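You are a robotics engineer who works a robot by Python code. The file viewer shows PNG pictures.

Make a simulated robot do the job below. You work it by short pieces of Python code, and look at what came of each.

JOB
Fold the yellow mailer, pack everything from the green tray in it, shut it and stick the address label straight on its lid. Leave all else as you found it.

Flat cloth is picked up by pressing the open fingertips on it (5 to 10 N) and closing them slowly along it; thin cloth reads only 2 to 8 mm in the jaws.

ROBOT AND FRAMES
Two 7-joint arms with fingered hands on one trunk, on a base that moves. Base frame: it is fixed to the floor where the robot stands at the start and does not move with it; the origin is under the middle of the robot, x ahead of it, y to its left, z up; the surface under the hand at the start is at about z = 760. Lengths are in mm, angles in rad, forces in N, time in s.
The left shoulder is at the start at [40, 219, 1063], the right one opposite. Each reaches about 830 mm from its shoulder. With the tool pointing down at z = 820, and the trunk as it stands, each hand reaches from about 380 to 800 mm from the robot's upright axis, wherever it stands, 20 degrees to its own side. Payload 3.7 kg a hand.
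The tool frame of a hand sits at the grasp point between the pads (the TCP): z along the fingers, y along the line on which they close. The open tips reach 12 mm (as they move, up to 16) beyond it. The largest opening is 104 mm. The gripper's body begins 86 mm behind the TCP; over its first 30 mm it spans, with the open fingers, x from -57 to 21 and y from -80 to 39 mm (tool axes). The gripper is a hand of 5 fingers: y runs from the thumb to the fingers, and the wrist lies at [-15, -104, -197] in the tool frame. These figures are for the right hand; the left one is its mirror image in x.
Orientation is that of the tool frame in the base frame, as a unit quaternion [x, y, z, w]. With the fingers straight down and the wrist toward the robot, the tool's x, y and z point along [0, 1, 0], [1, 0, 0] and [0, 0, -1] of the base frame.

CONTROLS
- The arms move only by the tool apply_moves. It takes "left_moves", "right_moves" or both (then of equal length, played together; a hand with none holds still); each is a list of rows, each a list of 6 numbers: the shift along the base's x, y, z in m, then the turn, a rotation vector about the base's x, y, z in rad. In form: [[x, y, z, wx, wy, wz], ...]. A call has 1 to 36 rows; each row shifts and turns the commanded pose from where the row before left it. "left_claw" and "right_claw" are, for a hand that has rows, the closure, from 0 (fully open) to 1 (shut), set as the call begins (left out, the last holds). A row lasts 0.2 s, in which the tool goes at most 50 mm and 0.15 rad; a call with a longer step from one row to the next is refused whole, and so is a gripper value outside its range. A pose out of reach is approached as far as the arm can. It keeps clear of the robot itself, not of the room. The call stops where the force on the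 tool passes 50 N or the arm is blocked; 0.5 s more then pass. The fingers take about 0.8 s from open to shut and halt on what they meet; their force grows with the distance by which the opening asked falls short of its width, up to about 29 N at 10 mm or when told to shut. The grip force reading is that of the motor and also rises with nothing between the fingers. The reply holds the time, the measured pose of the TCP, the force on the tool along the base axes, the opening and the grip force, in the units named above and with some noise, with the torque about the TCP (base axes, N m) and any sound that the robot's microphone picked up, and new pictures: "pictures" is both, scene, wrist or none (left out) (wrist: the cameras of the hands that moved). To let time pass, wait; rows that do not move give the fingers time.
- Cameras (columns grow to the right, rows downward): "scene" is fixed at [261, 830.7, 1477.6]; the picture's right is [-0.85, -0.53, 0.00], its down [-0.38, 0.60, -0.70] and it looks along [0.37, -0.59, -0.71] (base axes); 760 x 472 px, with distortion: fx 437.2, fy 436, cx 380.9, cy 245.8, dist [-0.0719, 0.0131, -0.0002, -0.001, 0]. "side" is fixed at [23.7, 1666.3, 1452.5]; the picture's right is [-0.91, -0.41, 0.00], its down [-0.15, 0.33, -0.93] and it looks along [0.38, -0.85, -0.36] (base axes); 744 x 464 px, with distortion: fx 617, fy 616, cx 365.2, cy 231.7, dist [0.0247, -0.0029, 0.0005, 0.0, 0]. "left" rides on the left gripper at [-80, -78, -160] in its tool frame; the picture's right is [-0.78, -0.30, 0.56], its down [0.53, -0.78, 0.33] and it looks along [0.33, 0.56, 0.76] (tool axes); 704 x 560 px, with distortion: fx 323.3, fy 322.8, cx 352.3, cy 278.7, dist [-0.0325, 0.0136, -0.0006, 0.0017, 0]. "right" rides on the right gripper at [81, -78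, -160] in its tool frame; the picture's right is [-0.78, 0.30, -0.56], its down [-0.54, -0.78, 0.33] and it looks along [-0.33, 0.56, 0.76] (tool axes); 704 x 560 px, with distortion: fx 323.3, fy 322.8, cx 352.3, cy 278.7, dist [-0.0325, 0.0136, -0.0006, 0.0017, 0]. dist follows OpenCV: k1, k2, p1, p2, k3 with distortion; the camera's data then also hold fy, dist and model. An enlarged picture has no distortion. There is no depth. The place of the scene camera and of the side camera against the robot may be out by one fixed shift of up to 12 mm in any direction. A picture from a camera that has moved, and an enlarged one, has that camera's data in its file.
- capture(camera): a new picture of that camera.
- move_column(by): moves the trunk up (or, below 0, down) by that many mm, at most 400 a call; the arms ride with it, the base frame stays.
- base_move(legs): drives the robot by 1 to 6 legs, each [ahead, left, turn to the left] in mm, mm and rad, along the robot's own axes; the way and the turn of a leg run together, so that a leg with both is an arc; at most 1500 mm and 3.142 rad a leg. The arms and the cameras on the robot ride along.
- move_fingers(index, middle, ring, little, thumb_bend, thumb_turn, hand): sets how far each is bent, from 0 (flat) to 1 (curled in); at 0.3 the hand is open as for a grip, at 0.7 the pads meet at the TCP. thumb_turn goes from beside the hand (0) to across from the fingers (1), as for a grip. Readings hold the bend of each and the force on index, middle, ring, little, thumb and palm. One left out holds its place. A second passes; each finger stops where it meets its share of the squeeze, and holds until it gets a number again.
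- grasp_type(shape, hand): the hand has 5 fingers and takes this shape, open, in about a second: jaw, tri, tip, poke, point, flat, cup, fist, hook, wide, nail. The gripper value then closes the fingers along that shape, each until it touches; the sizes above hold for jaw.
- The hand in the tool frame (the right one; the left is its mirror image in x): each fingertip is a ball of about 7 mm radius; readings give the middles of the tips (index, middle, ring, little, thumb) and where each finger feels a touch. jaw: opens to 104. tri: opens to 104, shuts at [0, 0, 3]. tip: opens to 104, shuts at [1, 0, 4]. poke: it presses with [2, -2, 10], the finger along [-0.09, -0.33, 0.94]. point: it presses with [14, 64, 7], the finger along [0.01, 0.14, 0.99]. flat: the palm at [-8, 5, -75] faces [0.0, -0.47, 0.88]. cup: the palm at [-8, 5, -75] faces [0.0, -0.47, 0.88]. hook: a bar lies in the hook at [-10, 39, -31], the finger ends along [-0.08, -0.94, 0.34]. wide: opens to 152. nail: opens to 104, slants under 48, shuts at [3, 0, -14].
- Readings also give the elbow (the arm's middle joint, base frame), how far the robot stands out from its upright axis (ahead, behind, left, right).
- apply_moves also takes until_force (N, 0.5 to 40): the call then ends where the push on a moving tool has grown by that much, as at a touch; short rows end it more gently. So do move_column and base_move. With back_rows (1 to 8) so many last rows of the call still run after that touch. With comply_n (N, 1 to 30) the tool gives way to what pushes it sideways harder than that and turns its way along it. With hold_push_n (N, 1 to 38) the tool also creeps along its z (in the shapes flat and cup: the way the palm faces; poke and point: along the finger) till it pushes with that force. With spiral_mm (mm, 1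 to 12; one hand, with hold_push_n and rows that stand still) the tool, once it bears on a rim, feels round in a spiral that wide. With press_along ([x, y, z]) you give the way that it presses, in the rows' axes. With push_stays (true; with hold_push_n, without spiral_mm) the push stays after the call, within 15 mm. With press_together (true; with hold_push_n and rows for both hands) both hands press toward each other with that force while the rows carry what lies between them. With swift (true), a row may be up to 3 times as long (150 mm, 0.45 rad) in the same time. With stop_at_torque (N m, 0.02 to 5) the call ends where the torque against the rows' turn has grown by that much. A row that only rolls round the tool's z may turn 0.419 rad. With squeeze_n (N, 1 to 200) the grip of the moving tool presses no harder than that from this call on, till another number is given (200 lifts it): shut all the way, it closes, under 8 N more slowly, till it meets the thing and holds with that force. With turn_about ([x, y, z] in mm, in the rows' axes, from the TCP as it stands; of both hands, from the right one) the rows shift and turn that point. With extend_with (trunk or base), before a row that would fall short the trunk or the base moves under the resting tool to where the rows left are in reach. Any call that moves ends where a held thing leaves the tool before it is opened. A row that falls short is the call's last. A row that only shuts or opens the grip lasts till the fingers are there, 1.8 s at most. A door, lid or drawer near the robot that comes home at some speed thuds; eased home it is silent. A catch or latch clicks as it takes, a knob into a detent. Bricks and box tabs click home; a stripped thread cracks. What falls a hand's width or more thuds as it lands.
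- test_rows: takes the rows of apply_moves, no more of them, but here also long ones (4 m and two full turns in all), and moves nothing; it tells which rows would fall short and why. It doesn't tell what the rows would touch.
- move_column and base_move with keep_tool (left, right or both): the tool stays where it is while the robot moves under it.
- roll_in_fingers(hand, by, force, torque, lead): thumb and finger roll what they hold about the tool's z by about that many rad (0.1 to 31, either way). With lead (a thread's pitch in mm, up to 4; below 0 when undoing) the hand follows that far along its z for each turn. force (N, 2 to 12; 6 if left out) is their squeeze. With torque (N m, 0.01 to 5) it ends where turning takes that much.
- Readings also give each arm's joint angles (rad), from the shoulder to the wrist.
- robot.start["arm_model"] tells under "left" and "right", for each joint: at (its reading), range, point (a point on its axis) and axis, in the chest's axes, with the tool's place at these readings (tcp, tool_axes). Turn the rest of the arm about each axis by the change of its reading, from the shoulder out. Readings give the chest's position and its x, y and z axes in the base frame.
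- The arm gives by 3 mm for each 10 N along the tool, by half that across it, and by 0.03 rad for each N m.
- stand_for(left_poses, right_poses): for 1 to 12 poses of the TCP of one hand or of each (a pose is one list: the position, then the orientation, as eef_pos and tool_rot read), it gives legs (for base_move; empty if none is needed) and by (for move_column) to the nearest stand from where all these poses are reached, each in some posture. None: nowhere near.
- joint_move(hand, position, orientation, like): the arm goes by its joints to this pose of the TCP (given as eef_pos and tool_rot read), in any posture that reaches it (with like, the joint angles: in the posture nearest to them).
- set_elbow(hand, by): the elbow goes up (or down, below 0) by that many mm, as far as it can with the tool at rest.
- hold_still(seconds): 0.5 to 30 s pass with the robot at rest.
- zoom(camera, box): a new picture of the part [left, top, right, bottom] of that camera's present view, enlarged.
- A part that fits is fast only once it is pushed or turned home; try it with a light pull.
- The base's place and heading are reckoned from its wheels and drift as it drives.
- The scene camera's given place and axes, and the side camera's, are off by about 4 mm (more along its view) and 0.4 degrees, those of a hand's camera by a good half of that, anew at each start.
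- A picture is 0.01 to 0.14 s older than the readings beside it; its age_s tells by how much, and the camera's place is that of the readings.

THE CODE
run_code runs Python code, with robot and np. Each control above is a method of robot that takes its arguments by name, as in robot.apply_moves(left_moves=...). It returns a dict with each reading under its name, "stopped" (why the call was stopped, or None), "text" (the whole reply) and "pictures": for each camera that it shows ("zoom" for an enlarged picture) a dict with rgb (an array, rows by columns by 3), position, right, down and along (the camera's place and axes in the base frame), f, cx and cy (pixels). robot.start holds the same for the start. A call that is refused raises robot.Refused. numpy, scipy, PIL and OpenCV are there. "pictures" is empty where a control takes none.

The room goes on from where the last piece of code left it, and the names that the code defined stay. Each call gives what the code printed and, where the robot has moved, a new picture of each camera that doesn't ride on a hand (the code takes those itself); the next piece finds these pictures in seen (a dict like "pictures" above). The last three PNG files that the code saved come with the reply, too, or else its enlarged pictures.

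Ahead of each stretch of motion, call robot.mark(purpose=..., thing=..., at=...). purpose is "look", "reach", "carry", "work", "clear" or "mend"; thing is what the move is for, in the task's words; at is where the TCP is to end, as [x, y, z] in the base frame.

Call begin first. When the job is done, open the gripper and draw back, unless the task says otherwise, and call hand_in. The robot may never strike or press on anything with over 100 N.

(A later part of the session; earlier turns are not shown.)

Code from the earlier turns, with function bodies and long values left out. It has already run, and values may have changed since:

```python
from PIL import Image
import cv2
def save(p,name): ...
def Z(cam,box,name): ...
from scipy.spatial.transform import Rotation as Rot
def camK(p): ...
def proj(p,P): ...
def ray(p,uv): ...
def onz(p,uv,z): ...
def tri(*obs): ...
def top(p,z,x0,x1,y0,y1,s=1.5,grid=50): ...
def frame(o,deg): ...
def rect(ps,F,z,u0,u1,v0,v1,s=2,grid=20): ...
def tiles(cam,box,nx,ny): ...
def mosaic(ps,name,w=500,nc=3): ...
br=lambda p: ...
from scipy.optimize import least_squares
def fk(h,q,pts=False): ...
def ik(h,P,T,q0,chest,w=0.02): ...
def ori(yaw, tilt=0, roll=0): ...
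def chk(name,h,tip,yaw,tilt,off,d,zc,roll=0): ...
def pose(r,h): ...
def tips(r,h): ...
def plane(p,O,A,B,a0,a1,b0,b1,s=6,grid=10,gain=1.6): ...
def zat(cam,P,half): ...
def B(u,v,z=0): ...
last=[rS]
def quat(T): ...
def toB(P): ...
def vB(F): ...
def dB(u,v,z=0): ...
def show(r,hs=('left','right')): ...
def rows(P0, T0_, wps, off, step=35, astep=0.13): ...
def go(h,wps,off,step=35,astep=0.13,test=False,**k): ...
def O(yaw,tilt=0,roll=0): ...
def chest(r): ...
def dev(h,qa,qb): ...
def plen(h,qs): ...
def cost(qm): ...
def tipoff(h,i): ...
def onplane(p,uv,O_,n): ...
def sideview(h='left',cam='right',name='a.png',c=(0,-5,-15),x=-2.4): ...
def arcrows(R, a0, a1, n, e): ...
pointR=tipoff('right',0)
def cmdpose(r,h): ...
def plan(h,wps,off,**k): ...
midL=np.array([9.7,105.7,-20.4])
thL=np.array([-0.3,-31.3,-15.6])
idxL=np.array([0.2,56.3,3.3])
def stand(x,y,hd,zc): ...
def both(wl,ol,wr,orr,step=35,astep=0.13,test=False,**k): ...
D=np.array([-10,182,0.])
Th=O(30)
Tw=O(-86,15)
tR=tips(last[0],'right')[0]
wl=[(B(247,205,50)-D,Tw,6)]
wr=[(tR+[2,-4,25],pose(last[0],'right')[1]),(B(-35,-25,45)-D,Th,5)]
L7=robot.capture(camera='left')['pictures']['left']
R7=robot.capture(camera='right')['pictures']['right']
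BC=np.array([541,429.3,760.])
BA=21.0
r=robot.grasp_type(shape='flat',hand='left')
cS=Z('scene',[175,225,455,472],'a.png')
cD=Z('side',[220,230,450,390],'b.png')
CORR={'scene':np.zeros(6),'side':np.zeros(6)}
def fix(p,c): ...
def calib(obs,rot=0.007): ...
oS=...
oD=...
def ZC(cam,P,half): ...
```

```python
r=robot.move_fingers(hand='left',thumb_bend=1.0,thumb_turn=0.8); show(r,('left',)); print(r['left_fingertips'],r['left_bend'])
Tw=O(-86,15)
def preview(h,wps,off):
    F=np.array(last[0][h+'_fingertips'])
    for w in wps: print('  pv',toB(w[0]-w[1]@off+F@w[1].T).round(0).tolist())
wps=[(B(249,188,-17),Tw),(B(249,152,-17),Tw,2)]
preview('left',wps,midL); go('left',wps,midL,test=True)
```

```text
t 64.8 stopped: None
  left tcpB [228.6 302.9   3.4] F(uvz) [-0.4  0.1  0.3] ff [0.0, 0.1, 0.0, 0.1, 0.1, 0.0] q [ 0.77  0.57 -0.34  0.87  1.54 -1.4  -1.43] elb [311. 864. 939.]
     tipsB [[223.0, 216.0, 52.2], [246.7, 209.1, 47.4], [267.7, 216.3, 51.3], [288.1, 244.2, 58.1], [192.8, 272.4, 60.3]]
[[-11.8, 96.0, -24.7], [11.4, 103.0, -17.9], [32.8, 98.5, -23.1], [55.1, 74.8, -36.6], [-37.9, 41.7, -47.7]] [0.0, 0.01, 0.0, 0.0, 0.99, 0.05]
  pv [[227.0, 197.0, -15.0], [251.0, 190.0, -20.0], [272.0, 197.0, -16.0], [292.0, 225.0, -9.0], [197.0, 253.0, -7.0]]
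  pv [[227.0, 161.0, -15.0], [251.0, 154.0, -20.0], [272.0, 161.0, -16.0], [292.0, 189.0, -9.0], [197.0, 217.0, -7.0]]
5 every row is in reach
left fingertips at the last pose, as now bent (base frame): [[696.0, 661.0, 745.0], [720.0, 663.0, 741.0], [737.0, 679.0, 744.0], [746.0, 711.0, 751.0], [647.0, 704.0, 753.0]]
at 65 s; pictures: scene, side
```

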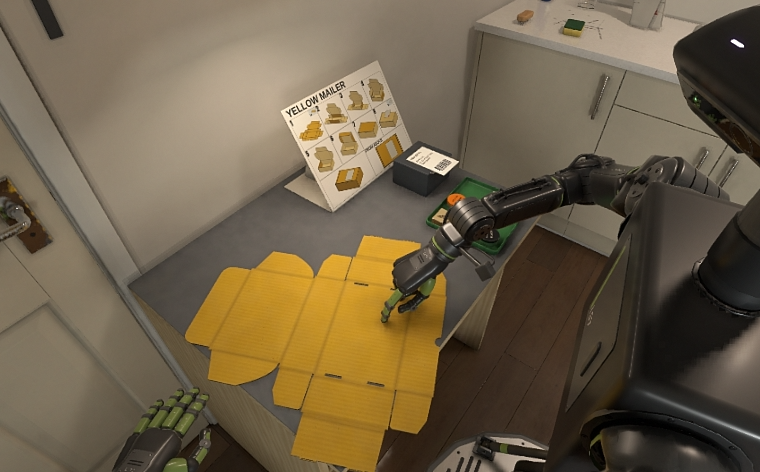

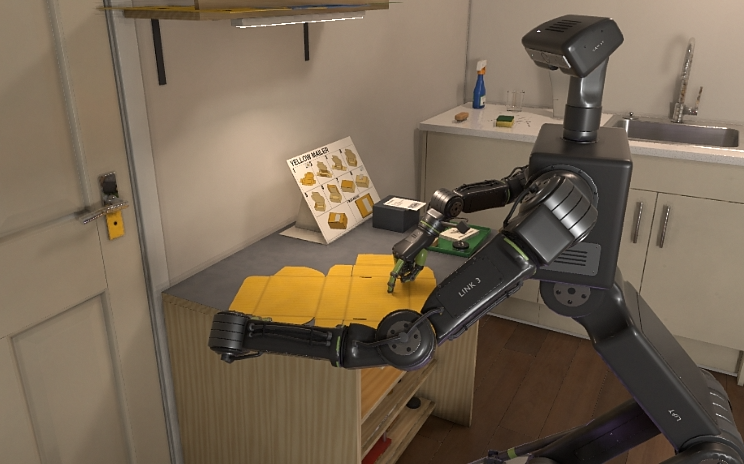

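```python
midL=tipoff('left',1)
r=go('left',[(B(249,188,-19),Tw),(B(249,152,-19),Tw,2)],midL)
t=toB(tips(r,'left')[1])
save(ZC('scene',B(235,155,0),70),'c.png')
if r['stopped'] is None and np.abs(t-[249,152,-19]).max()<5:
    robot.mark(purpose='work',thing='raise the back wall and lid',at=(B(247,149,14)-Tw@midL).round().tolist())
    r=go('left',[(B(247,149,15),Tw,4)],midL)
    save(ZC('scene',B(200,100,10),130),'a.png'); save(ZC('right',B(180,90,20),130),'b.png')
```

```text
t 66.2 stopped: None
  left tcpB [233.2 246.2 -63.3] F(uvz) [-0.4 -0.5  1.5] ff [0.2, 0.0, 0.1, 0.0, 0.0, 0.0] q [ 0.82  0.39 -0.37  0.58  1.48 -1.28 -1.6 ] elb [346. 813. 938.]
     tipsB [[227.5, 159.2, -15.5], [251.3, 152.4, -19.3], [272.2, 159.6, -15.4], [292.6, 187.5, -8.6], [196.4, 216.2, -7.3]]
  # left joints allow a turn about the tool's z of: [0.175, -3.316]
t 67.5 stopped: None
  left tcpB [226.4 243.1 -27.7] F(uvz) [-0.7 -0.1 -0.9] ff [0.7, 0.2, 0.1, 0.0, 0.0, 0.0] q [ 0.77  0.44 -0.37  0.82  1.46 -1.31 -1.43] elb [328. 829. 929.]
     tipsB [[221.3, 157.0, 19.6], [244.4, 147.7, 15.6], [265.6, 156.5, 19.9], [286.0, 184.4, 26.8], [189.8, 214.1, 28.4]]
  # left joints allow a turn about the tool's z of: [0.349, -3.491]
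at 67 s; pictures: scene, side, c.png, a.png, b.png
```

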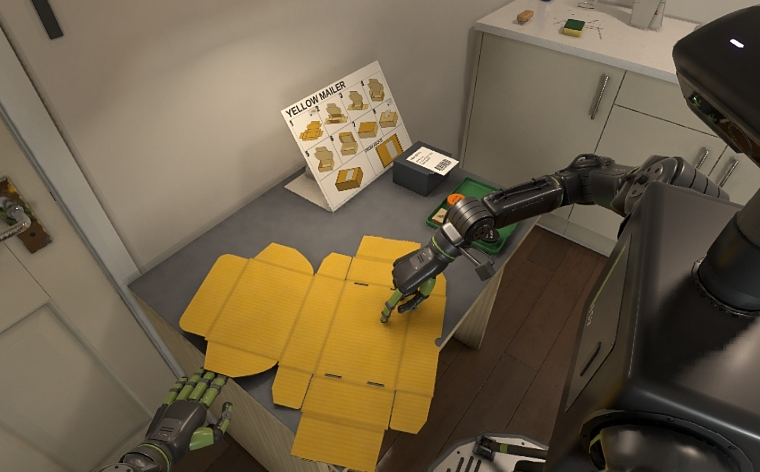

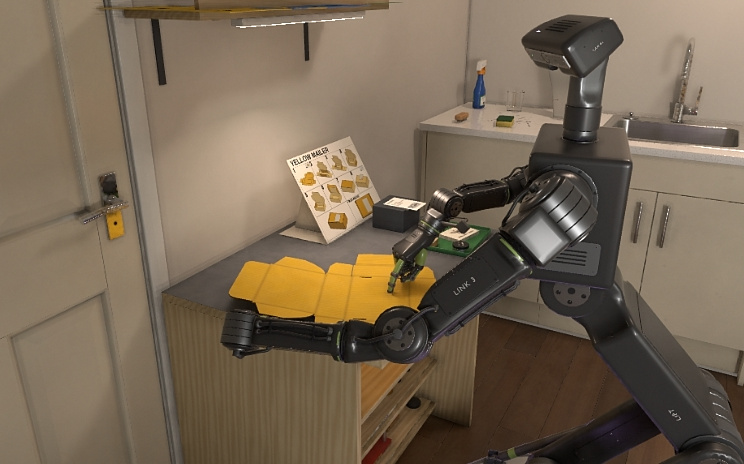

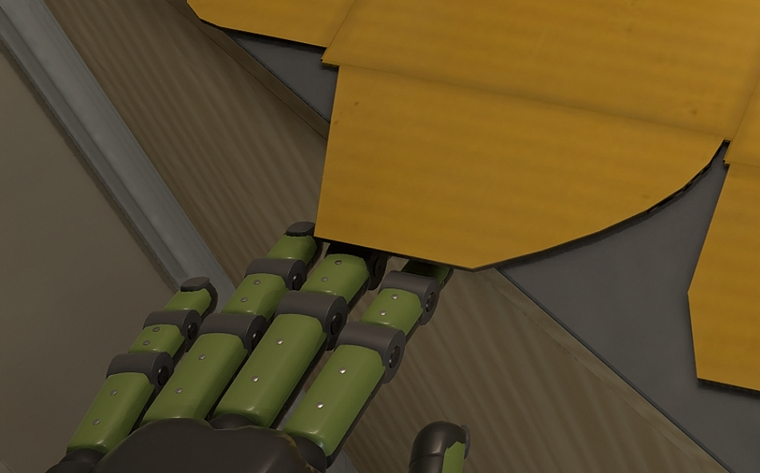

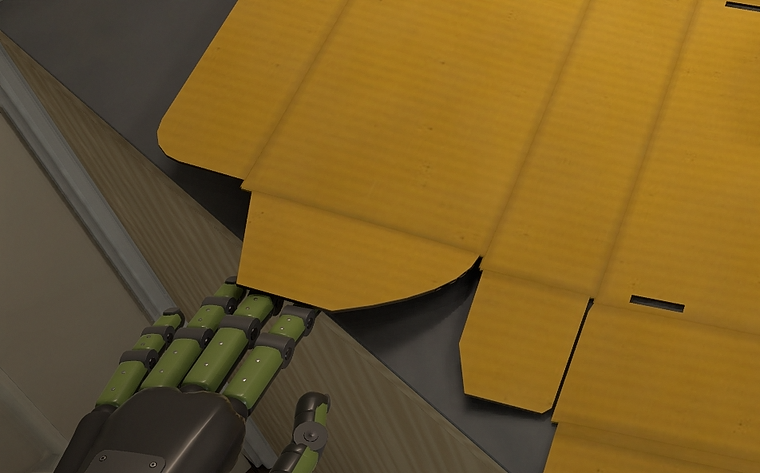

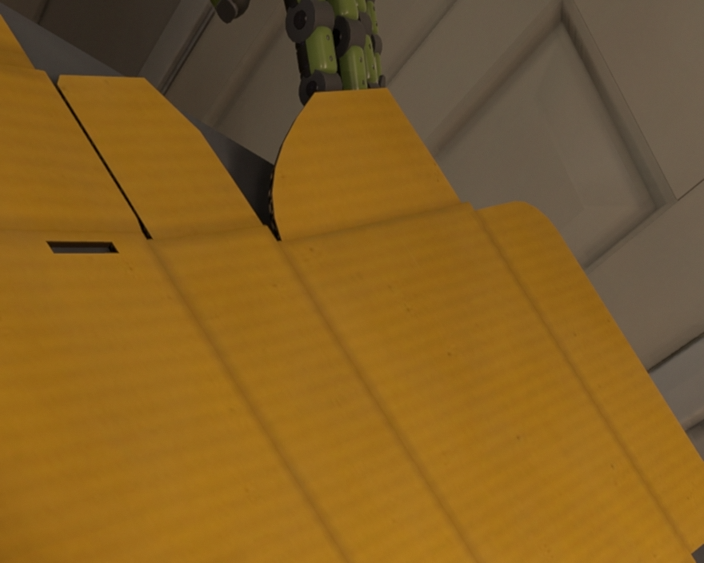

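```python
idxF=tipoff('left',0)
def backpt(th,r_,v,d=9):
    a=np.radians(th); return B(73.5+r_*np.cos(a)+d*np.sin(a),v,1.5+r_*np.sin(a)-d*np.cos(a))
wps=[(backpt(15,138,135),O(-88,22),2),(backpt(23,127,107),O(-90,27),2)]+[(backpt(th,np.interp(th,[23,60,112],[127,108,95]),106),O(-90,27)) for th in (32,42,52,62,72,82,92,102,112)]
go('left',wps,idxF,test=True)
robot.mark(purpose='work',thing='raise the back wall and lid',at=(wps[-1][0]-wps[-1][1]@idxF).round().tolist())
r=go('left',wps,idxF); show(r)
save(ZC('scene',B(50,50,80),190),'a.png'); save(ZC('side',B(50,50,110),190),'b.png'); save(robot.capture(camera='left')['pictures']['left'],'c.png')
```

```text
13 every row is in reach
left fingertips at the last pose, as now bent (base frame): [[547.0, 544.0, 853.0], [572.0, 542.0, 851.0], [589.0, 558.0, 854.0], [601.0, 590.0, 855.0], [501.0, 591.0, 849.0]]
t 70.6 stopped: None
  left tcpB [ 60.4 178.1  31.5] F(uvz) [ 1.1 -0.2  2.3] ff [2.0, 0.0, 0.0, 0.0, 0.0, 0.1] q [ 0.25  0.55 -0.26  1.73  1.54 -1.17 -1.05] elb [199. 847. 863.]
     tipsB [[51.7, 102.7, 99.7], [71.6, 93.1, 94.4], [93.4, 101.2, 97.2], [115.6, 128.6, 98.4], [22.3, 163.0, 92.3]]
  # left joints allow a turn about the tool's z of: [2.618, -2.094]
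t 70.6 stopped: None
  left tcpB [ 60.4 178.1  31.5] F(uvz) [ 1.1 -0.2  2.3] ff [2.0, 0.0, 0.0, 0.0, 0.0, 0.1] q [ 0.25  0.55 -0.26  1.73  1.54 -1.17 -1.05] elb [199. 847. 863.]
     tipsB [[51.7, 102.7, 99.7], [71.6, 93.1, 94.4], [93.4, 101.2, 97.2], [115.6, 128.6, 98.4], [22.3, 163.0, 92.3]]
  right tcpB [-74.9 -68.1   4.7] F(uvz) [-0.1 -1.3 12.2] ff [12.3, 0.1, 0.0, 0.1, 0.0, 0.0] q [ 0.42  0.98 -0.84  2.18  0.83 -0.94  0.19] elb [274.  -4. 957.]
     tipsB [[-27.2, -24.6, 7.6], [-77.1, -80.5, 61.5], [-72.8, -95.4, 66.4], [-67.6, -106.8, 70.7], [-58.8, -37.2, 32.8]]
  # left joints allow a turn about the tool's z of: [2.618, -2.094]
at 71 s; pictures: scene, side, a.png, b.png, c.png
```

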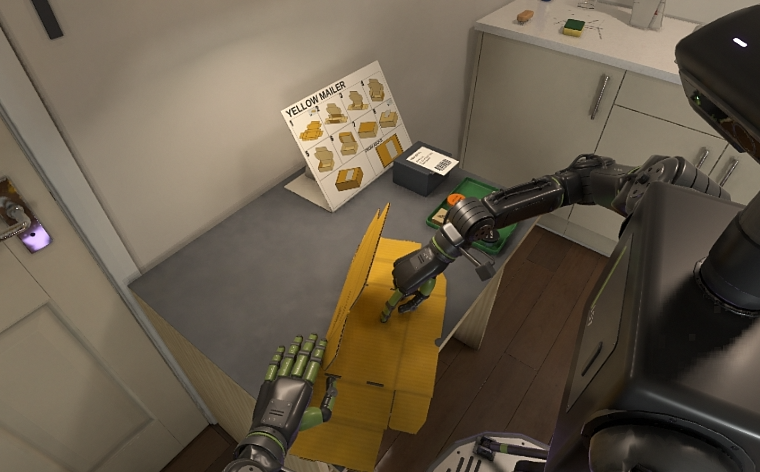

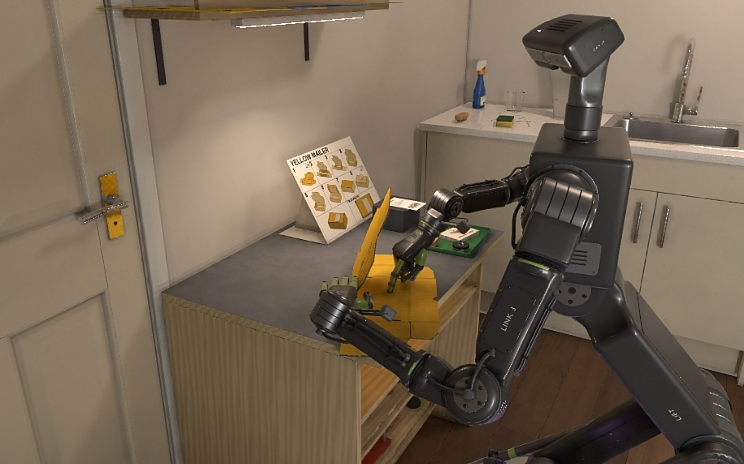

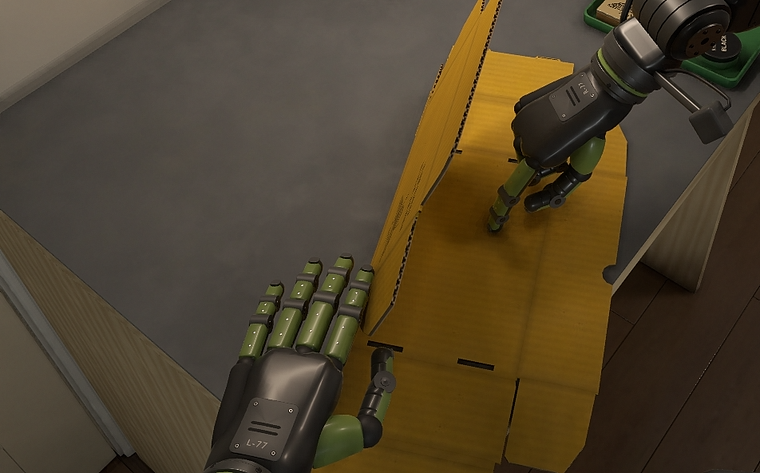

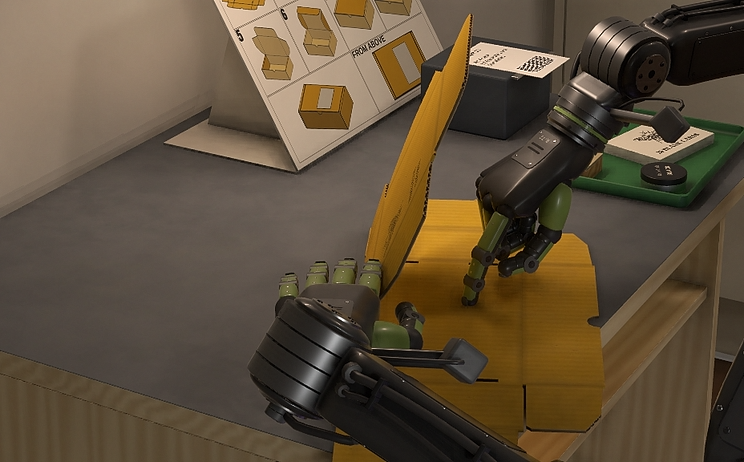

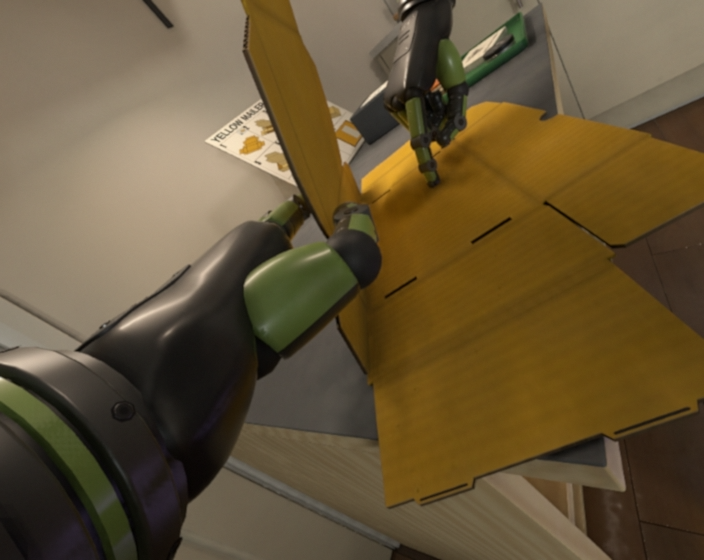

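```python
def Rm(ax,deg): return Rot.from_rotvec(np.array(ax,float)*np.radians(deg)).as_matrix()
def model(A):
    g=lambda k:A.get(k,0.0); out={}
    def add(name,par,hinge,ax,ang,poly):
        Rp,tp=out[par][:2] if par else (np.eye(3),np.zeros(3)); h=np.array([hinge[0],hinge[1],1.5]); Ri=Rm(ax,ang)
        R=Rp@Ri; t=tp+Rp@(h-Ri@h); out[name]=(R,t,np.array([[p[0],p[1],1.5] for p in poly])@R.T+t)
    add('base',None,(0,0),(0,0,1),0,[(-73.5,-115),(73.5,-115),(73.5,115),(-73.5,115)])
    add('front','base',(-73.5,0),(0,1,0),g('front'),[(-73.5,-111.5),(-140.5,-111.5),(-140.5,111.5),(-73.5,111.5)])
    add('back','base',(73.5,0),(0,-1,0),g('back'),[(73.5,-111.5),(141.5,-111.5),(141.5,111.5),(73.5,111.5)])
    add('lid','back',(142,0),(0,-1,0),g('lid'),[(142,-104),(285,-104),(285,104),(142,104)])
    add('tuck','lid',(284,0),(0,-1,0),g('tuck'),[(285,-99),(324,-99),(339,-93),(346,-78),(346,78),(339,93),(324,99),(285,99)])
    for s,n in ((1,'L'),(-1,'R')):
        m=lambda L:[(a,b*s) for a,b in L]
        add('ef'+n,'front',(0,111*s),(s,0,0),g('ef'+n),m([(-76,111),(-76,177),(-80,180),(-124,180),(-137,157),(-139,111)]))
        add('eb'+n,'back',(0,111*s),(s,0,0),g('eb'+n),m([(76,111),(76,177),(80,180),(124,180),(137,157),(139,111)]))
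        add('wing'+n,'lid',(0,102*s),(s,0,0),g('wing'+n),m([(145,103),(148,117),(157,131),(170,142),(186,152),(204,162),(258,162),(278,103)]))
        add('out'+n,'base',(0,115*s),(s,0,0),g('out'+n),m([(-75,115),(-75,182),(75,182),(75,115)]))
        add('top'+n,'out'+n,(0,181.5*s),(s,0,0),g('top'+n),m([(-71,182),(-71,189),(71,189),(71,182)]))
        add('in'+n,'top'+n,(0,189*s),(s,0,0),g('in'+n),m([(-71,189),(-68,254),(68,254),(71,189)]))
    return out
def W(p): 
    p=np.asarray(p,float); return BC+p@Rm((0,0,1),BA).T
def overlay(p,A,name=None,only=None,gain=1.3):
    im=np.clip(np.asarray(p['rgb'])*gain,0,255).astype(np.uint8).copy()
    for k,(R,t,poly) in model(A).items():
        if only and k not in only: continue
        Pw=W(poly); o,Rc=camK(p)
        if ((Pw-o)@Rc[2]).min()<20: continue
        cv2.polylines(im,[np.round(proj(p,Pw)*8).astype(np.int32)],True,(0,255,255),1,cv2.LINE_AA,3)
    if name: Image.fromarray(im).save(name)
    return im
A={'back':108,'lid':3,'wingL':8}
overlay(ZC('side',B(50,50,110),190),A,'c.png')
r=go('left',[(backpt(th,97,107),O(-90,27)) for th in (104,96,88)],idxF)
overlay(ZC('scene',B(50,50,100),200),{'back':90},'a.png'); overlay(ZC('side',B(50,50,110),190),{'back':90},'b.png')
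```

```text
t 71.7 stopped: None
  left tcpB [ 95.1 181.4  33. ] F(uvz) [ 1.3 -0.3  1.3] ff [1.3, 0.0, 0.1, 0.0, 0.0, 0.0] q [ 0.36  0.52 -0.27  1.58  1.58 -1.23 -1.11] elb [227. 846. 872.]
     tipsB [[85.3, 106.9, 99.2], [106.5, 96.5, 96.1], [128.3, 104.5, 98.6], [150.7, 131.7, 99.5], [57.6, 166.8, 94.3]]
  # left joints allow a turn about the tool's z of: [2.443, -2.443]
at 72 s; pictures: scene, side, c.png, a.png, b.png
```

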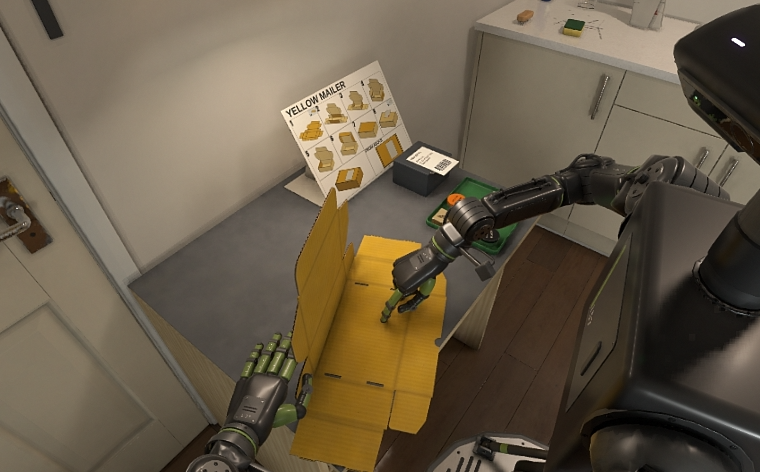

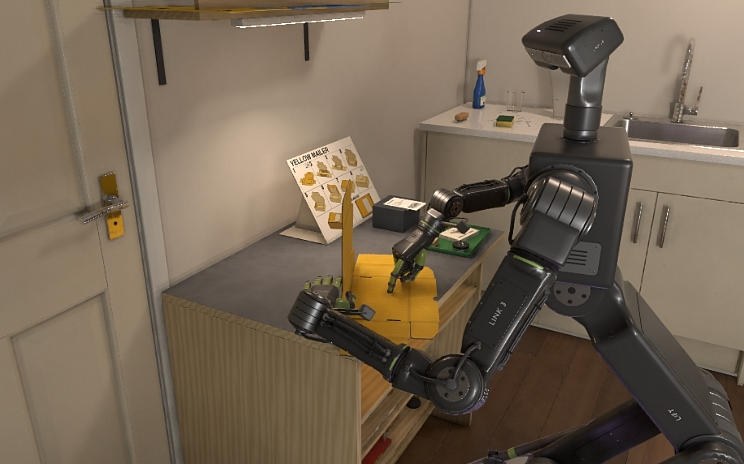

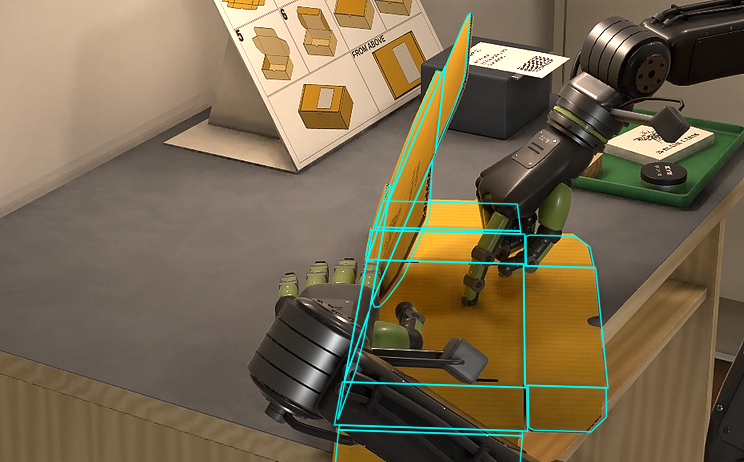

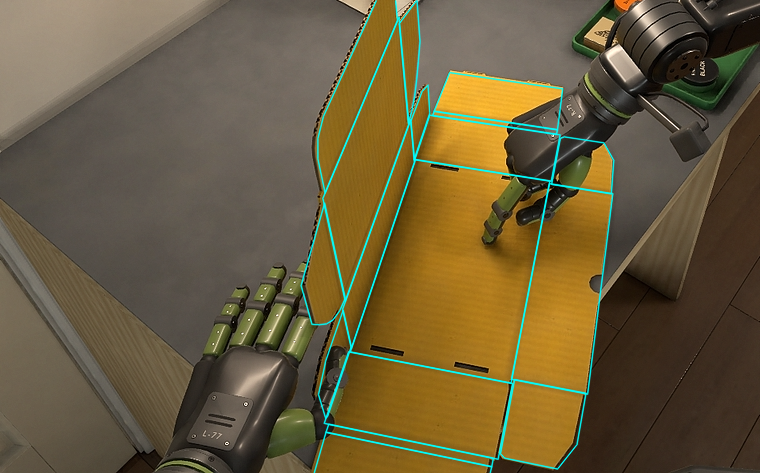

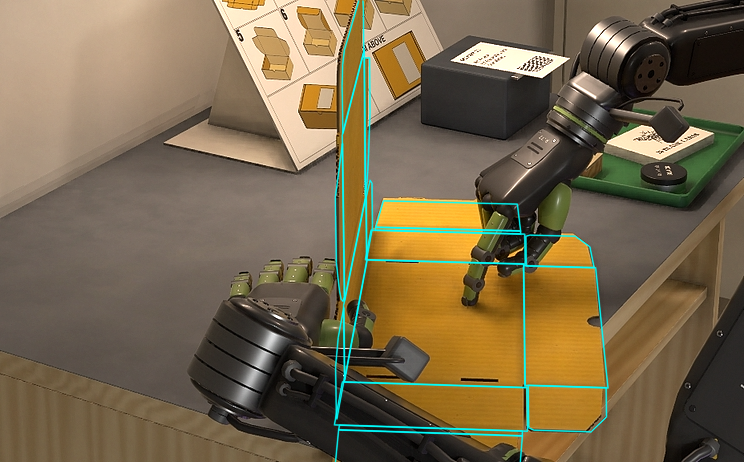

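```python
r=robot.hold_still(seconds=1); show(r,('left',))
for th in (78,68):
    r=go('left',[(backpt(th,99,108),O(-90,27))],idxF)
    if r['left_finger forces'][0]<0.25: break
overlay(ZC('scene',B(90,50,100),200),{'back':th},'a.png'); overlay(ZC('side',B(90,50,130),190),{'back':th},'b.png')
```

```text
t 72.7 stopped: None
  left tcpB [ 95.2 181.5  33. ] F(uvz) [ 1.2 -0.   0.3] ff [1.2, 0.0, 0.1, 0.0, 0.0, 0.0] q [ 0.36  0.52 -0.27  1.58  1.58 -1.23 -1.11] elb [227. 846. 872.]
     tipsB [[85.4, 107.0, 99.2], [106.5, 96.7, 96.1], [128.4, 104.7, 98.6], [150.7, 131.9, 99.5], [57.8, 167.6, 95.0]]
t 73.4 stopped: None
  left tcpB [115.2 182.7  33.4] F(uvz) [ 0.8 -0.4  0. ] ff [1.2, 0.1, 0.0, 0.0, 0.0, 0.0] q [ 0.42  0.51 -0.28  1.5   1.57 -1.24 -1.15] elb [243. 838. 878.]
     tipsB [[103.4, 107.6, 98.0], [125.8, 97.1, 95.6], [147.6, 105.1, 98.5], [170.0, 132.3, 100.0], [77.0, 167.6, 93.7]]
  # left joints allow a turn about the tool's z of: [2.269, -2.618]
t 74.1 stopped: None
  left tcpB [129.6 181.9  22.8] F(uvz) [ 0.5  0.4 -0.8] ff [0.8, 0.1, 0.0, 0.0, 0.0, 0.0] q [ 0.46  0.49 -0.29  1.41  1.58 -1.25 -1.2 ] elb [256. 833. 879.]
     tipsB [[118.1, 106.7, 87.4], [140.5, 96.3, 84.9], [162.3, 104.3, 87.8], [184.6, 131.6, 89.2], [91.5, 166.7, 83.2]]
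  # left joints allow a turn about the tool's z of: [2.094, -2.793]
at 74 s; pictures: scene, side, a.png, b.png
```

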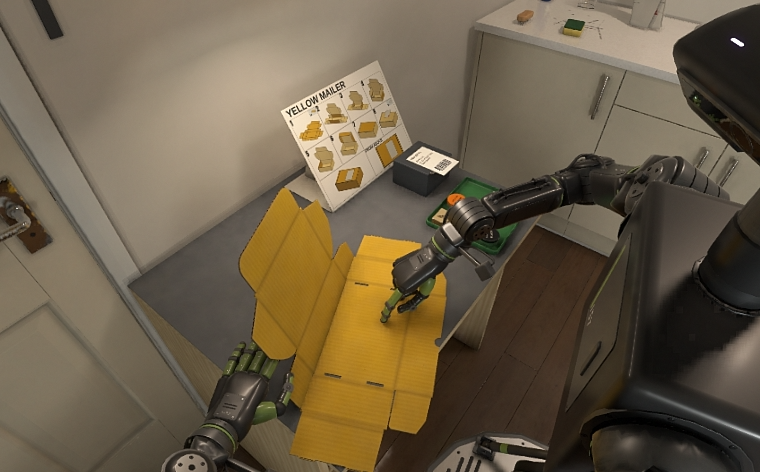

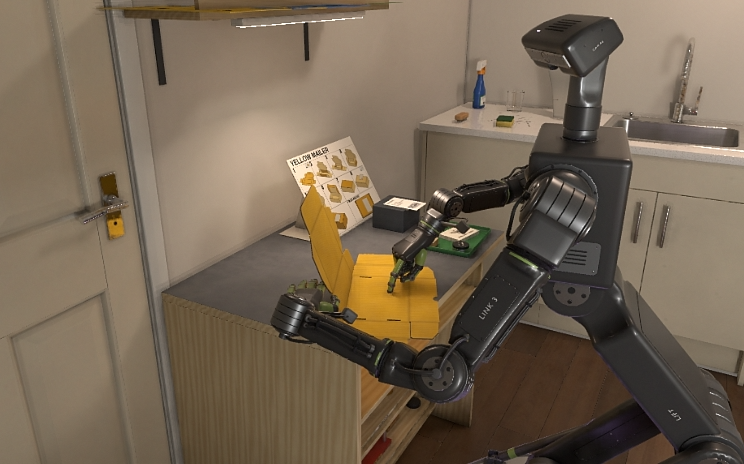

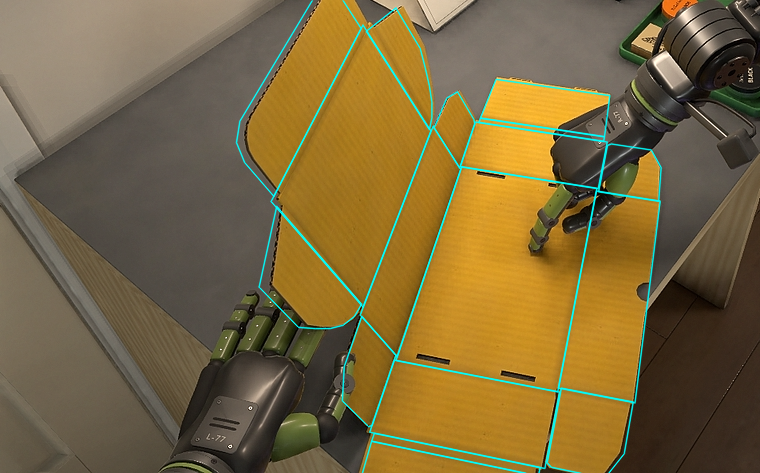

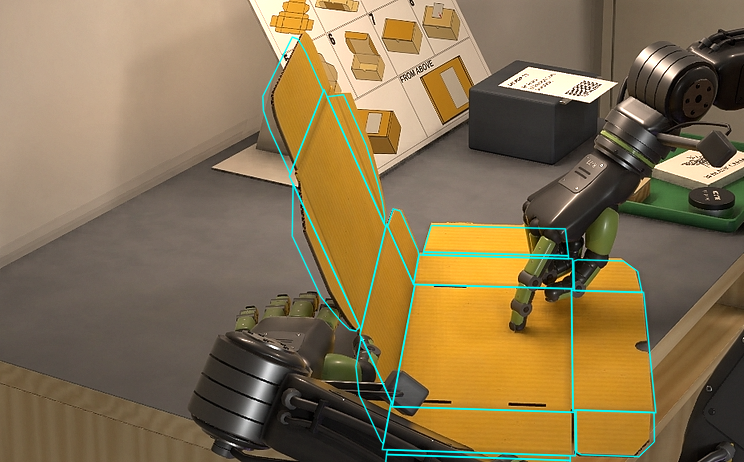

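```python
idxF=np.array([-11.8,96.0,-24.7])
robot.mark(purpose='work',thing='crease the back wall over',at=(backpt(150,84,108)-O(-90,18)@idxF).round().tolist())
r=go('left',[(backpt(th,100,107),O(-90,np.interp(th,[70,122],[27,22]))) for th in (80,92,104,114,123)],idxF)
overlay(ZC('side',B(30,50,110),190),{'back':120},'c.png')
robot.mark(purpose='clear',thing='mailer floor',at=(B(-40,-215,40)-Th@pointR).round().tolist())
t=toB(tips(last[0],'right')[0]); last[0]=r
r=go('right',[(B(t[0]-3,t[1]-5,22),Th),(B(-40,-215,40),Th)],pointR,step=45)
robot.mark(purpose='work',thing='crease the back wall over',at=(backpt(150,84,108)-O(-90,18)@idxF).round().tolist())
r=go('left',[(backpt(th,rr,108),O(-90,tl)) for th,rr,tl in ((130,95,21),(137,91,20),(144,87,19),(151,84,18))],idxF)
overlay(ZC('scene',B(-30,30,60),200),{'back':150},'a.png'); overlay(ZC('side',B(-30,30,60),190),{'back':150},'b.png')
```

```text
t 75.6 stopped: None
  left tcpB [ 37.5 186.2  32.5] F(uvz) [2.4 0.3 0.5] ff [1.8, 0.0, 0.0, 0.0, 0.0, 0.1] q [ 0.22  0.6  -0.29  1.85  1.46 -1.18 -0.92] elb [186. 861. 869.]
     tipsB [[28.9, 105.9, 91.0], [49.7, 96.2, 87.8], [71.5, 104.2, 91.1], [93.6, 131.5, 94.4], [0.4, 166.2, 92.7]]
  # left joints allow a turn about the tool's z of: [2.793, -2.094]
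t 78.0 stopped: None
  right tcpB [ -90.2 -261.9   36.4] F(uvz) [-0.7 -0.2  0. ] ff [0.0, 0.0, 0.0, 0.0, 0.0, 0.0] q [ 0.44  1.35 -0.7   1.85  1.62 -0.81 -0.53] elb [ 239.  -58. 1057.]
     tipsB [[-42.7, -219.6, 35.5], [-89.7, -273.1, 93.5], [-85.2, -287.9, 98.5], [-79.9, -299.2, 102.7], [-72.6, -230.5, 63.1]]
  # right joints allow a turn about the tool's z of: [2.967, -2.793]
t 80.1 stopped: None
  left tcpB [ 15.4 190.5  -3.7] F(uvz) [-0.5 -0.1  0.2] ff [0.0, 0.0, 0.0, 0.0, 0.0, 0.1] q [ 0.16  0.61 -0.33  1.87  1.38 -1.15 -0.93] elb [168. 860. 863.]
     tipsB [[3.2, 107.0, 48.5], [26.1, 96.4, 44.7], [47.9, 103.8, 48.6], [70.4, 130.4, 54.1], [-22.4, 166.6, 54.0]]
  # left joints allow a turn about the tool's z of: [2.967, -1.92]
at 80 s; pictures: scene, side, c.png, a.png, b.png
```

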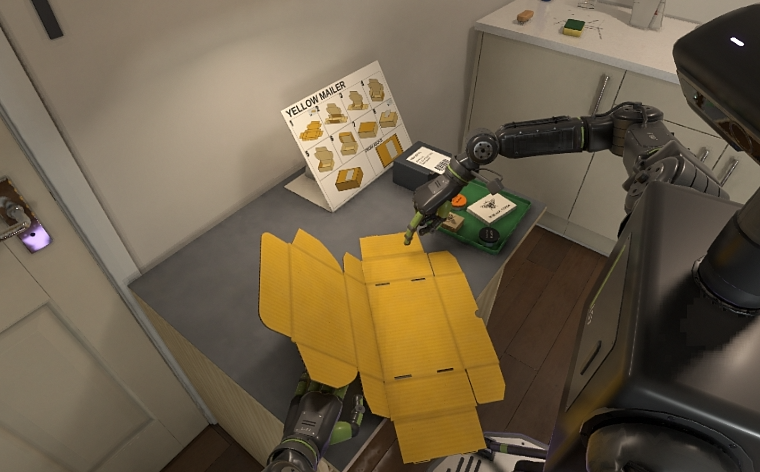

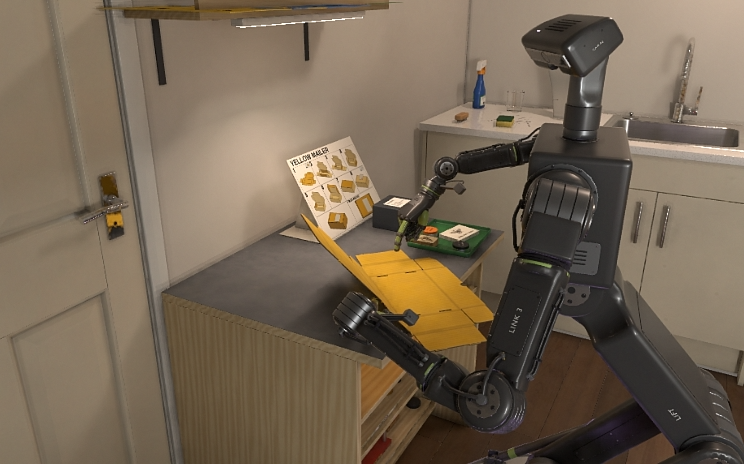

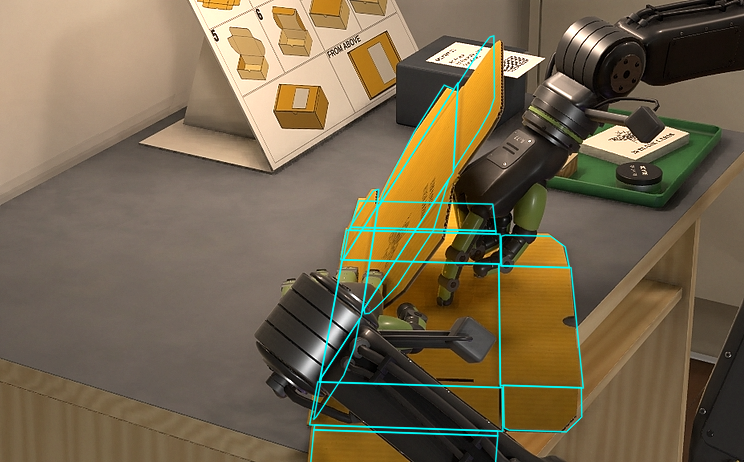

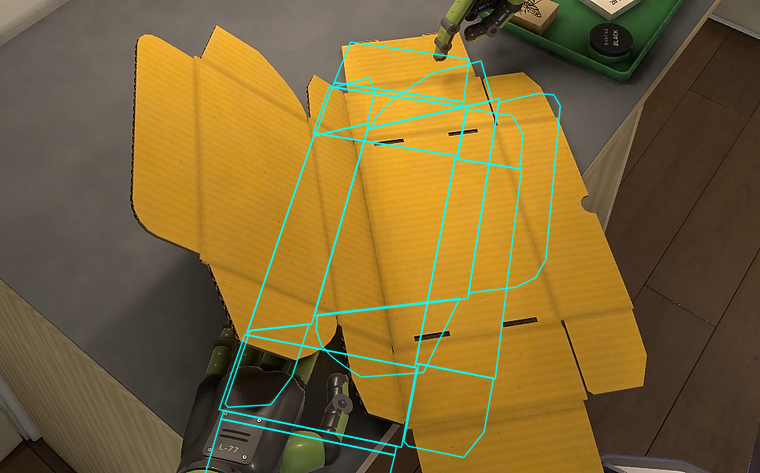

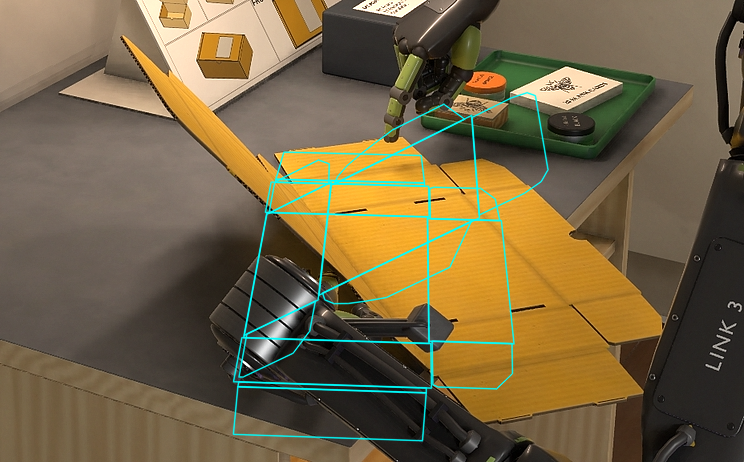

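```python
pS=ZC('scene',B(-30,30,60),200); pD=ZC('side',B(-30,30,60),190)
def fitpose(obs,z=763):
    Q=np.array([onz(p,uv,z)[:2] for p,a,uv in obs]); M=np.array([a for p,a,uv in obs],float)
    def f(c):
        a=np.radians(c[2]); return (c[:2]+M@np.array([[np.cos(a),np.sin(a)],[-np.sin(a),np.cos(a)]])-Q).ravel()
    s=least_squares(f,[BC[0],BC[1],BA]); print('pose',s.x.round(1),'res',f(s.x).round(1)); return s.x
c=fitpose([(pS,(38.7,108),(432,336)),(pS,(-38.7,108),(520,321)),(pS,(38.7,-108),(389,143)),(pS,(-38.7,-108),(463,132))])
oldBC,oldBA=BC.copy(),BA
BC=np.array([c[0],c[1],760.]); BA=c[2]
A={'back':47}
overlay(ZC('scene',B(30,30,60),260),A,'a.png'); overlay(ZC('side',B(30,30,60),260),A,'b.png')
show(last[0]); print(B(-73.5,115),B(-73.5,-115),B(73.5,115),B(73.5,-115))
```

```text
pose [476.8 372.4  42.4] res [-0.  -0.7 -0.1  0.3  0.4 -0.4 -0.3  0.8]
t 80.1 stopped: None
  left tcpB [169.6 170.5  -3.7] F(uvz) [-0.5  0.   0.2] ff [0.0, 0.0, 0.0, 0.0, 0.0, 0.1] q [ 0.16  0.61 -0.33  1.87  1.38 -1.15 -0.93] elb [168. 860. 863.]
     tipsB [[127.8, 97.2, 48.5], [145.2, 79.0, 44.7], [168.3, 77.9, 48.6], [198.9, 94.5, 54.1], [125.7, 162.0, 54.0]]
  right tcpB [ -93.6 -212.6   36.8] F(uvz) [-0.3 -0.3  0.1] ff [0.1, 0.0, 0.0, 0.0, 0.0, 0.0] q [ 0.44  1.35 -0.7   1.84  1.62 -0.81 -0.53] elb [ 239.  -58. 1057.]
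     tipsB [[-33.9, -190.5, 35.9], [-97.2, -223.2, 93.9], [-98.4, -238.7, 98.9], [-97.6, -251.1, 103.1], [-65.8, -189.8, 63.5]]
  # left joints allow a turn about the tool's z of: [2.967, -1.92]
[344.95608283 407.81588858 760.        ] [499.99282543 237.92295629 760.        ] [453.53982651 506.90458929 760.        ] [608.57656912 337.011657   760.        ]
at 80 s; pictures: a.png, b.png
```

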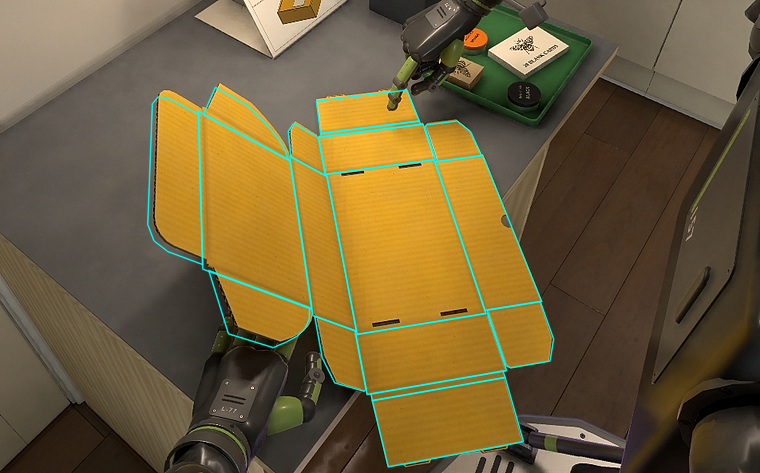

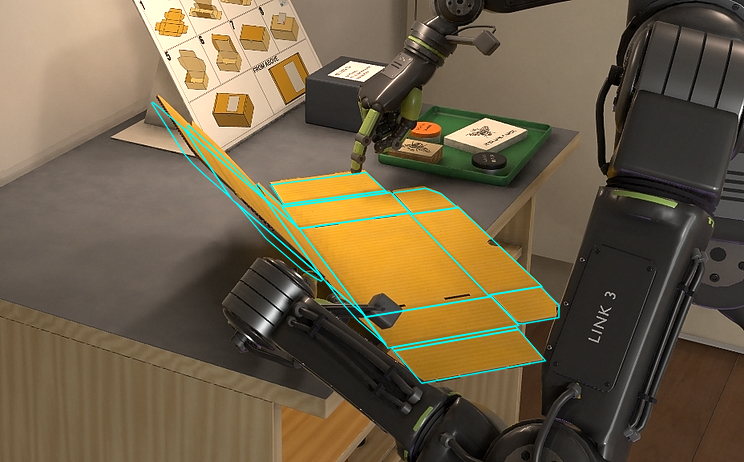

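```python
Th=O(12,20); pointR=np.array([14.1,66.1,-1.3])
robot.mark(purpose='mend',thing='yellow mailer back wall',at=(backpt(42,105,102)-O(-90,22)@idxF).round().tolist())
wl=[(backpt(40,108,104),O(-90,22))]
preview('left',wl,idxF); go('left',wl,idxF,test=True)
r=go('left',wl,idxF)
x,y,hd=r['robot x, y, heading']
def leg(tx,ty,th):
    x,y,hd=last[0]['robot x, y, heading']; dth=np.radians(th)-hd; a=hd+dth/2; d=np.array([tx-x,ty-y])
    k=1 if abs(dth)<1e-3 else (dth/2)/np.sin(dth/2)
    return [float(k*(d[0]*np.cos(a)+d[1]*np.sin(a))),float(k*(-d[0]*np.sin(a)+d[1]*np.cos(a))),float(dth)]
keys=[('b50','left',toB(backpt(50,105,100)),O(-90,22),idxF),('b160','left',toB(backpt(160,56,98)),O(-90,12),idxF),
('front0','left',(-125,80,-10),O(-40,14),thL),('front1','left',(-25,80,35),O(-40,10),thL),('earF','left',(-82,165,35),O(-45,0),thL),('earB','left',(85,165,35),O(-70,-10),idxL),('side0','left',(0,243,-10),O(-90,14),thL),('side1','left',(0,125,120),O(-90,0),thL),('side3','left',(0,95,20),O(-90,0),idxL),
('hold','right',(-48,-30,7),Th,pointR),('hold90','right',(10,-25,7),O(90),pointR),('rfront','right',(-125,0,-10),O(0,14),thL)]
stand(-30,330,25,1121); stand(-20,370,15,1121)
```

```text
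pv [[162.0, 104.0, 63.0], [185.0, 93.0, 60.0], [207.0, 101.0, 63.0], [229.0, 128.0, 67.0], [136.0, 164.0, 64.0]]
3 every row is in reach
left fingertips at the last pose, as now bent (base frame): [[527.0, 560.0, 823.0], [551.0, 568.0, 820.0], [562.0, 589.0, 823.0], [561.0, 623.0, 827.0], [468.0, 586.0, 824.0]]
t 81.2 stopped: None
  left tcpB [175.5 183.3   5.4] F(uvz) [ 0.   0.  -0.3] ff [0.1, 0.0, 0.1, 0.1, 0.1, 0.1] q [-0.1   0.58 -0.19  2.09  1.09 -0.9  -0.61] elb [101. 850. 860.]
     tipsB [[163.9, 103.7, 63.5], [186.8, 93.2, 60.6], [208.6, 101.0, 64.1], [230.7, 128.2, 67.7], [137.9, 163.7, 65.3]]
  # left joints allow a turn about the tool's z of: [4.538, -1.047]
stand -30 330 25 1121
  b50      [ 0.69  0.19 -0.36  1.11  1.28 -1.21 -1.14] 0 0.0 elb [ 85. 682. 893.] wr(chest) [ 539.  211. -200.]
  b160     [ 0.39  0.23 -0.47  1.65  0.98 -1.26 -0.77] 0 0.0 elb [  8. 660. 842.] wr(chest) [ 427.  154. -205.]
  front0   [-0.11 -0.32 -0.8   1.79 -0.58 -1.07  0.32] 0 0.0 elb [-56. 435. 825.] wr(chest) [ 234.  -78. -212.]
  front1   [ 0.22 -0.35 -0.6   1.69 -0.32 -1.26  0.18] 0 0.0 elb [ 37. 470. 839.] wr(chest) [ 340.  -53. -160.]
  earF     [ 0.08 -0.24 -0.61  2.01 -0.21 -1.56  0.04] 0 0.0 elb [-13. 485. 819.] wr(chest) [ 292.    5. -144.]
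  earB     [ 0.53 -0.06 -0.28  1.7   0.37 -1.81 -0.46] 0 0.0 elb [ 82. 596. 858.] wr(chest) [ 446.  114. -101.]
  side0    [ 0.16 -0.02 -0.14  1.81  0.78 -1.51 -0.98] 0 0.0 elb [-18. 566. 812.] wr(chest) [ 385.  170. -212.]
  side1    [ 0.6  -0.29 -0.37  1.64  0.44 -1.79 -0.59] 0 0.0 elb [122. 534. 883.] wr(chest) [433.  18. -59.]
  side3    [ 0.39 -0.15 -0.34  1.72  0.49 -1.69 -0.73] 0 0.0 elb [ 58. 553. 840.] wr(chest) [ 415.   73. -140.]
  hold     [-0.36  0.87 -0.06  2.08  0.92 -0.54 -0.19] 0 0.0 elb [150. -94. 921.] wr(chest) [ 257. -356. -228.]
  hold90   [ 0.9   0.43 -0.43  0.85  1.23 -1.81 -1.75] 0 0.0 elb [368. 137. 955.] wr(chest) [ 573. -351. -158.]
  rfront   [-0.15 -0.35  0.39  2.23  0.37 -1.32 -0.82] 0 0.0 elb [ 31. 228. 822.] wr(chest) [ 253. -261. -212.]
stand -20 370 15 1121
  b50      [ 0.48  0.38 -0.32  1.46  1.27 -1.12 -0.93] 0 0.0 elb [ 81. 738. 867.] wr(chest) [ 474.  265. -200.]
  b160     [ 0.23  0.36 -0.42  1.87  0.9  -1.19 -0.58] 0 0.0 elb [ 17. 713. 834.] wr(chest) [ 374.  190. -205.]
  front0   [-0.08 -0.25 -0.86  1.82 -0.7  -1.18  0.55] 0 0.0 elb [-26. 498. 818.] wr(chest) [ 224.  -73. -212.]
  front1   [ 0.19 -0.27 -0.63  1.8  -0.41 -1.34  0.34] 0 0.0 elb [ 55. 517. 828.] wr(chest) [ 324.  -29. -160.]
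  earF     [ 0.03 -0.17 -0.65  2.11 -0.3  -1.61  0.21] 0 0.0 elb [  2. 535. 812.] wr(chest) [ 267.   19. -144.]
  earB     [ 0.4   0.04 -0.25  1.93  0.37 -1.86 -0.31] 0 0.0 elb [ 96. 637. 838.] wr(chest) [ 399.  154. -101.]
  side0    [-0.    0.08 -0.12  2.01  0.77 -1.41 -0.84] 0 0.0 elb [-26. 617. 805.] wr(chest) [ 329.  199. -212.]
  side1    [ 0.52 -0.2  -0.37  1.83  0.42 -1.83 -0.44] 0 0.0 elb [142. 568. 862.] wr(chest) [403.  57. -59.]
  side3    [ 0.28 -0.06 -0.33  1.92  0.46 -1.68 -0.57] 0 0.0 elb [ 69. 595. 823.] wr(chest) [ 376.  108. -140.]
  hold     [-0.05  1.05 -0.44  2.    1.07 -0.42 -0.22] 0 0.0 elb [154. -91. 954.] wr(chest) [ 295. -342. -228.]
  hold90   [ 1.06  0.31 -0.69  0.64  1.34 -1.76 -1.87] 0 0.0 elb [361. 158. 985.] wr(chest) [ 605. -282. -158.]
  rfront   [-0.12 -0.3   0.31  2.18  0.42 -1.38 -0.87] 0 0.0 elb [ 35. 250. 817.] wr(chest) [ 274. -250. -212.]
at 81 s; pictures: scene, side
```

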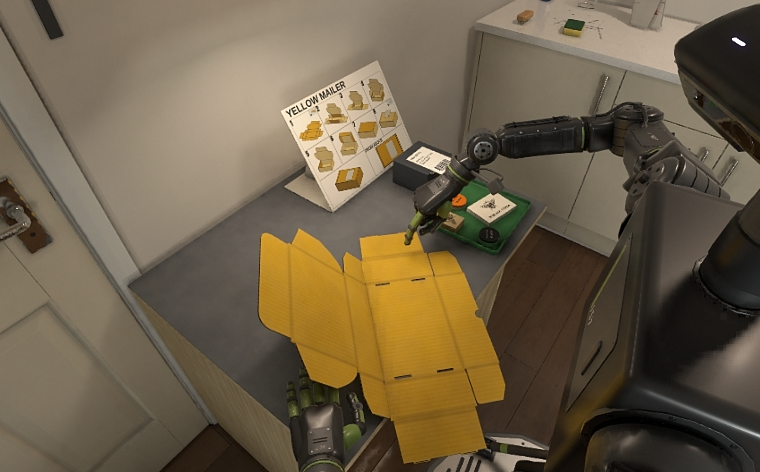

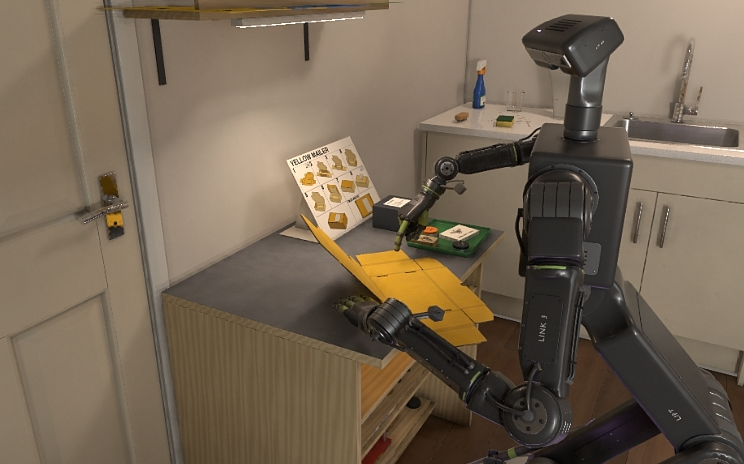

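```python
r=robot.base_move(legs=[leg(-10,310,18)],keep_tool='both'); show(r); print(r['robot x, y, heading'])
L8=robot.capture(camera='left')['pictures']['left']; R8=robot.capture(camera='right')['pictures']['right']
overlay(L8,{'back':50},'a.png'); overlay(R8,{'back':50},'b.png')
Image.fromarray(rect([R8],frame(BC,BA),763,-160,100,-270,270,2)).save('c.png')
```

```text
t 85.8 stopped: None
  left tcpB [175.2 184.1   4.5] F(uvz) [-0.1 -0.  -0.2] ff [0.0, 0.0, 0.0, 0.1, 0.0, 0.0] q [ 0.58  0.44 -0.35  1.22  1.46 -1.16 -1.15] elb [ 91. 703. 894.]
     tipsB [[163.4, 104.3, 62.4], [186.3, 93.6, 59.3], [208.1, 101.4, 62.7], [230.4, 128.4, 66.3], [137.3, 164.4, 63.4]]
  right tcpB [ -93.7 -211.8   36.4] F(uvz) [-0.1  0.2 -0.5] ff [0.1, 0.1, 0.1, 0.0, 0.0, 0.0] q [ 0.6   1.13 -0.74  1.76  1.28 -0.93 -0.14] elb [ 277. -126. 1007.]
     tipsB [[-34.0, -189.8, 35.2], [-97.2, -222.3, 93.6], [-98.3, -237.8, 98.6], [-97.5, -250.2, 102.8], [-65.8, -188.9, 62.9]]
[-5.6, 307.9, 0.313]
at 86 s; pictures: scene, side, a.png, b.png, c.png
```

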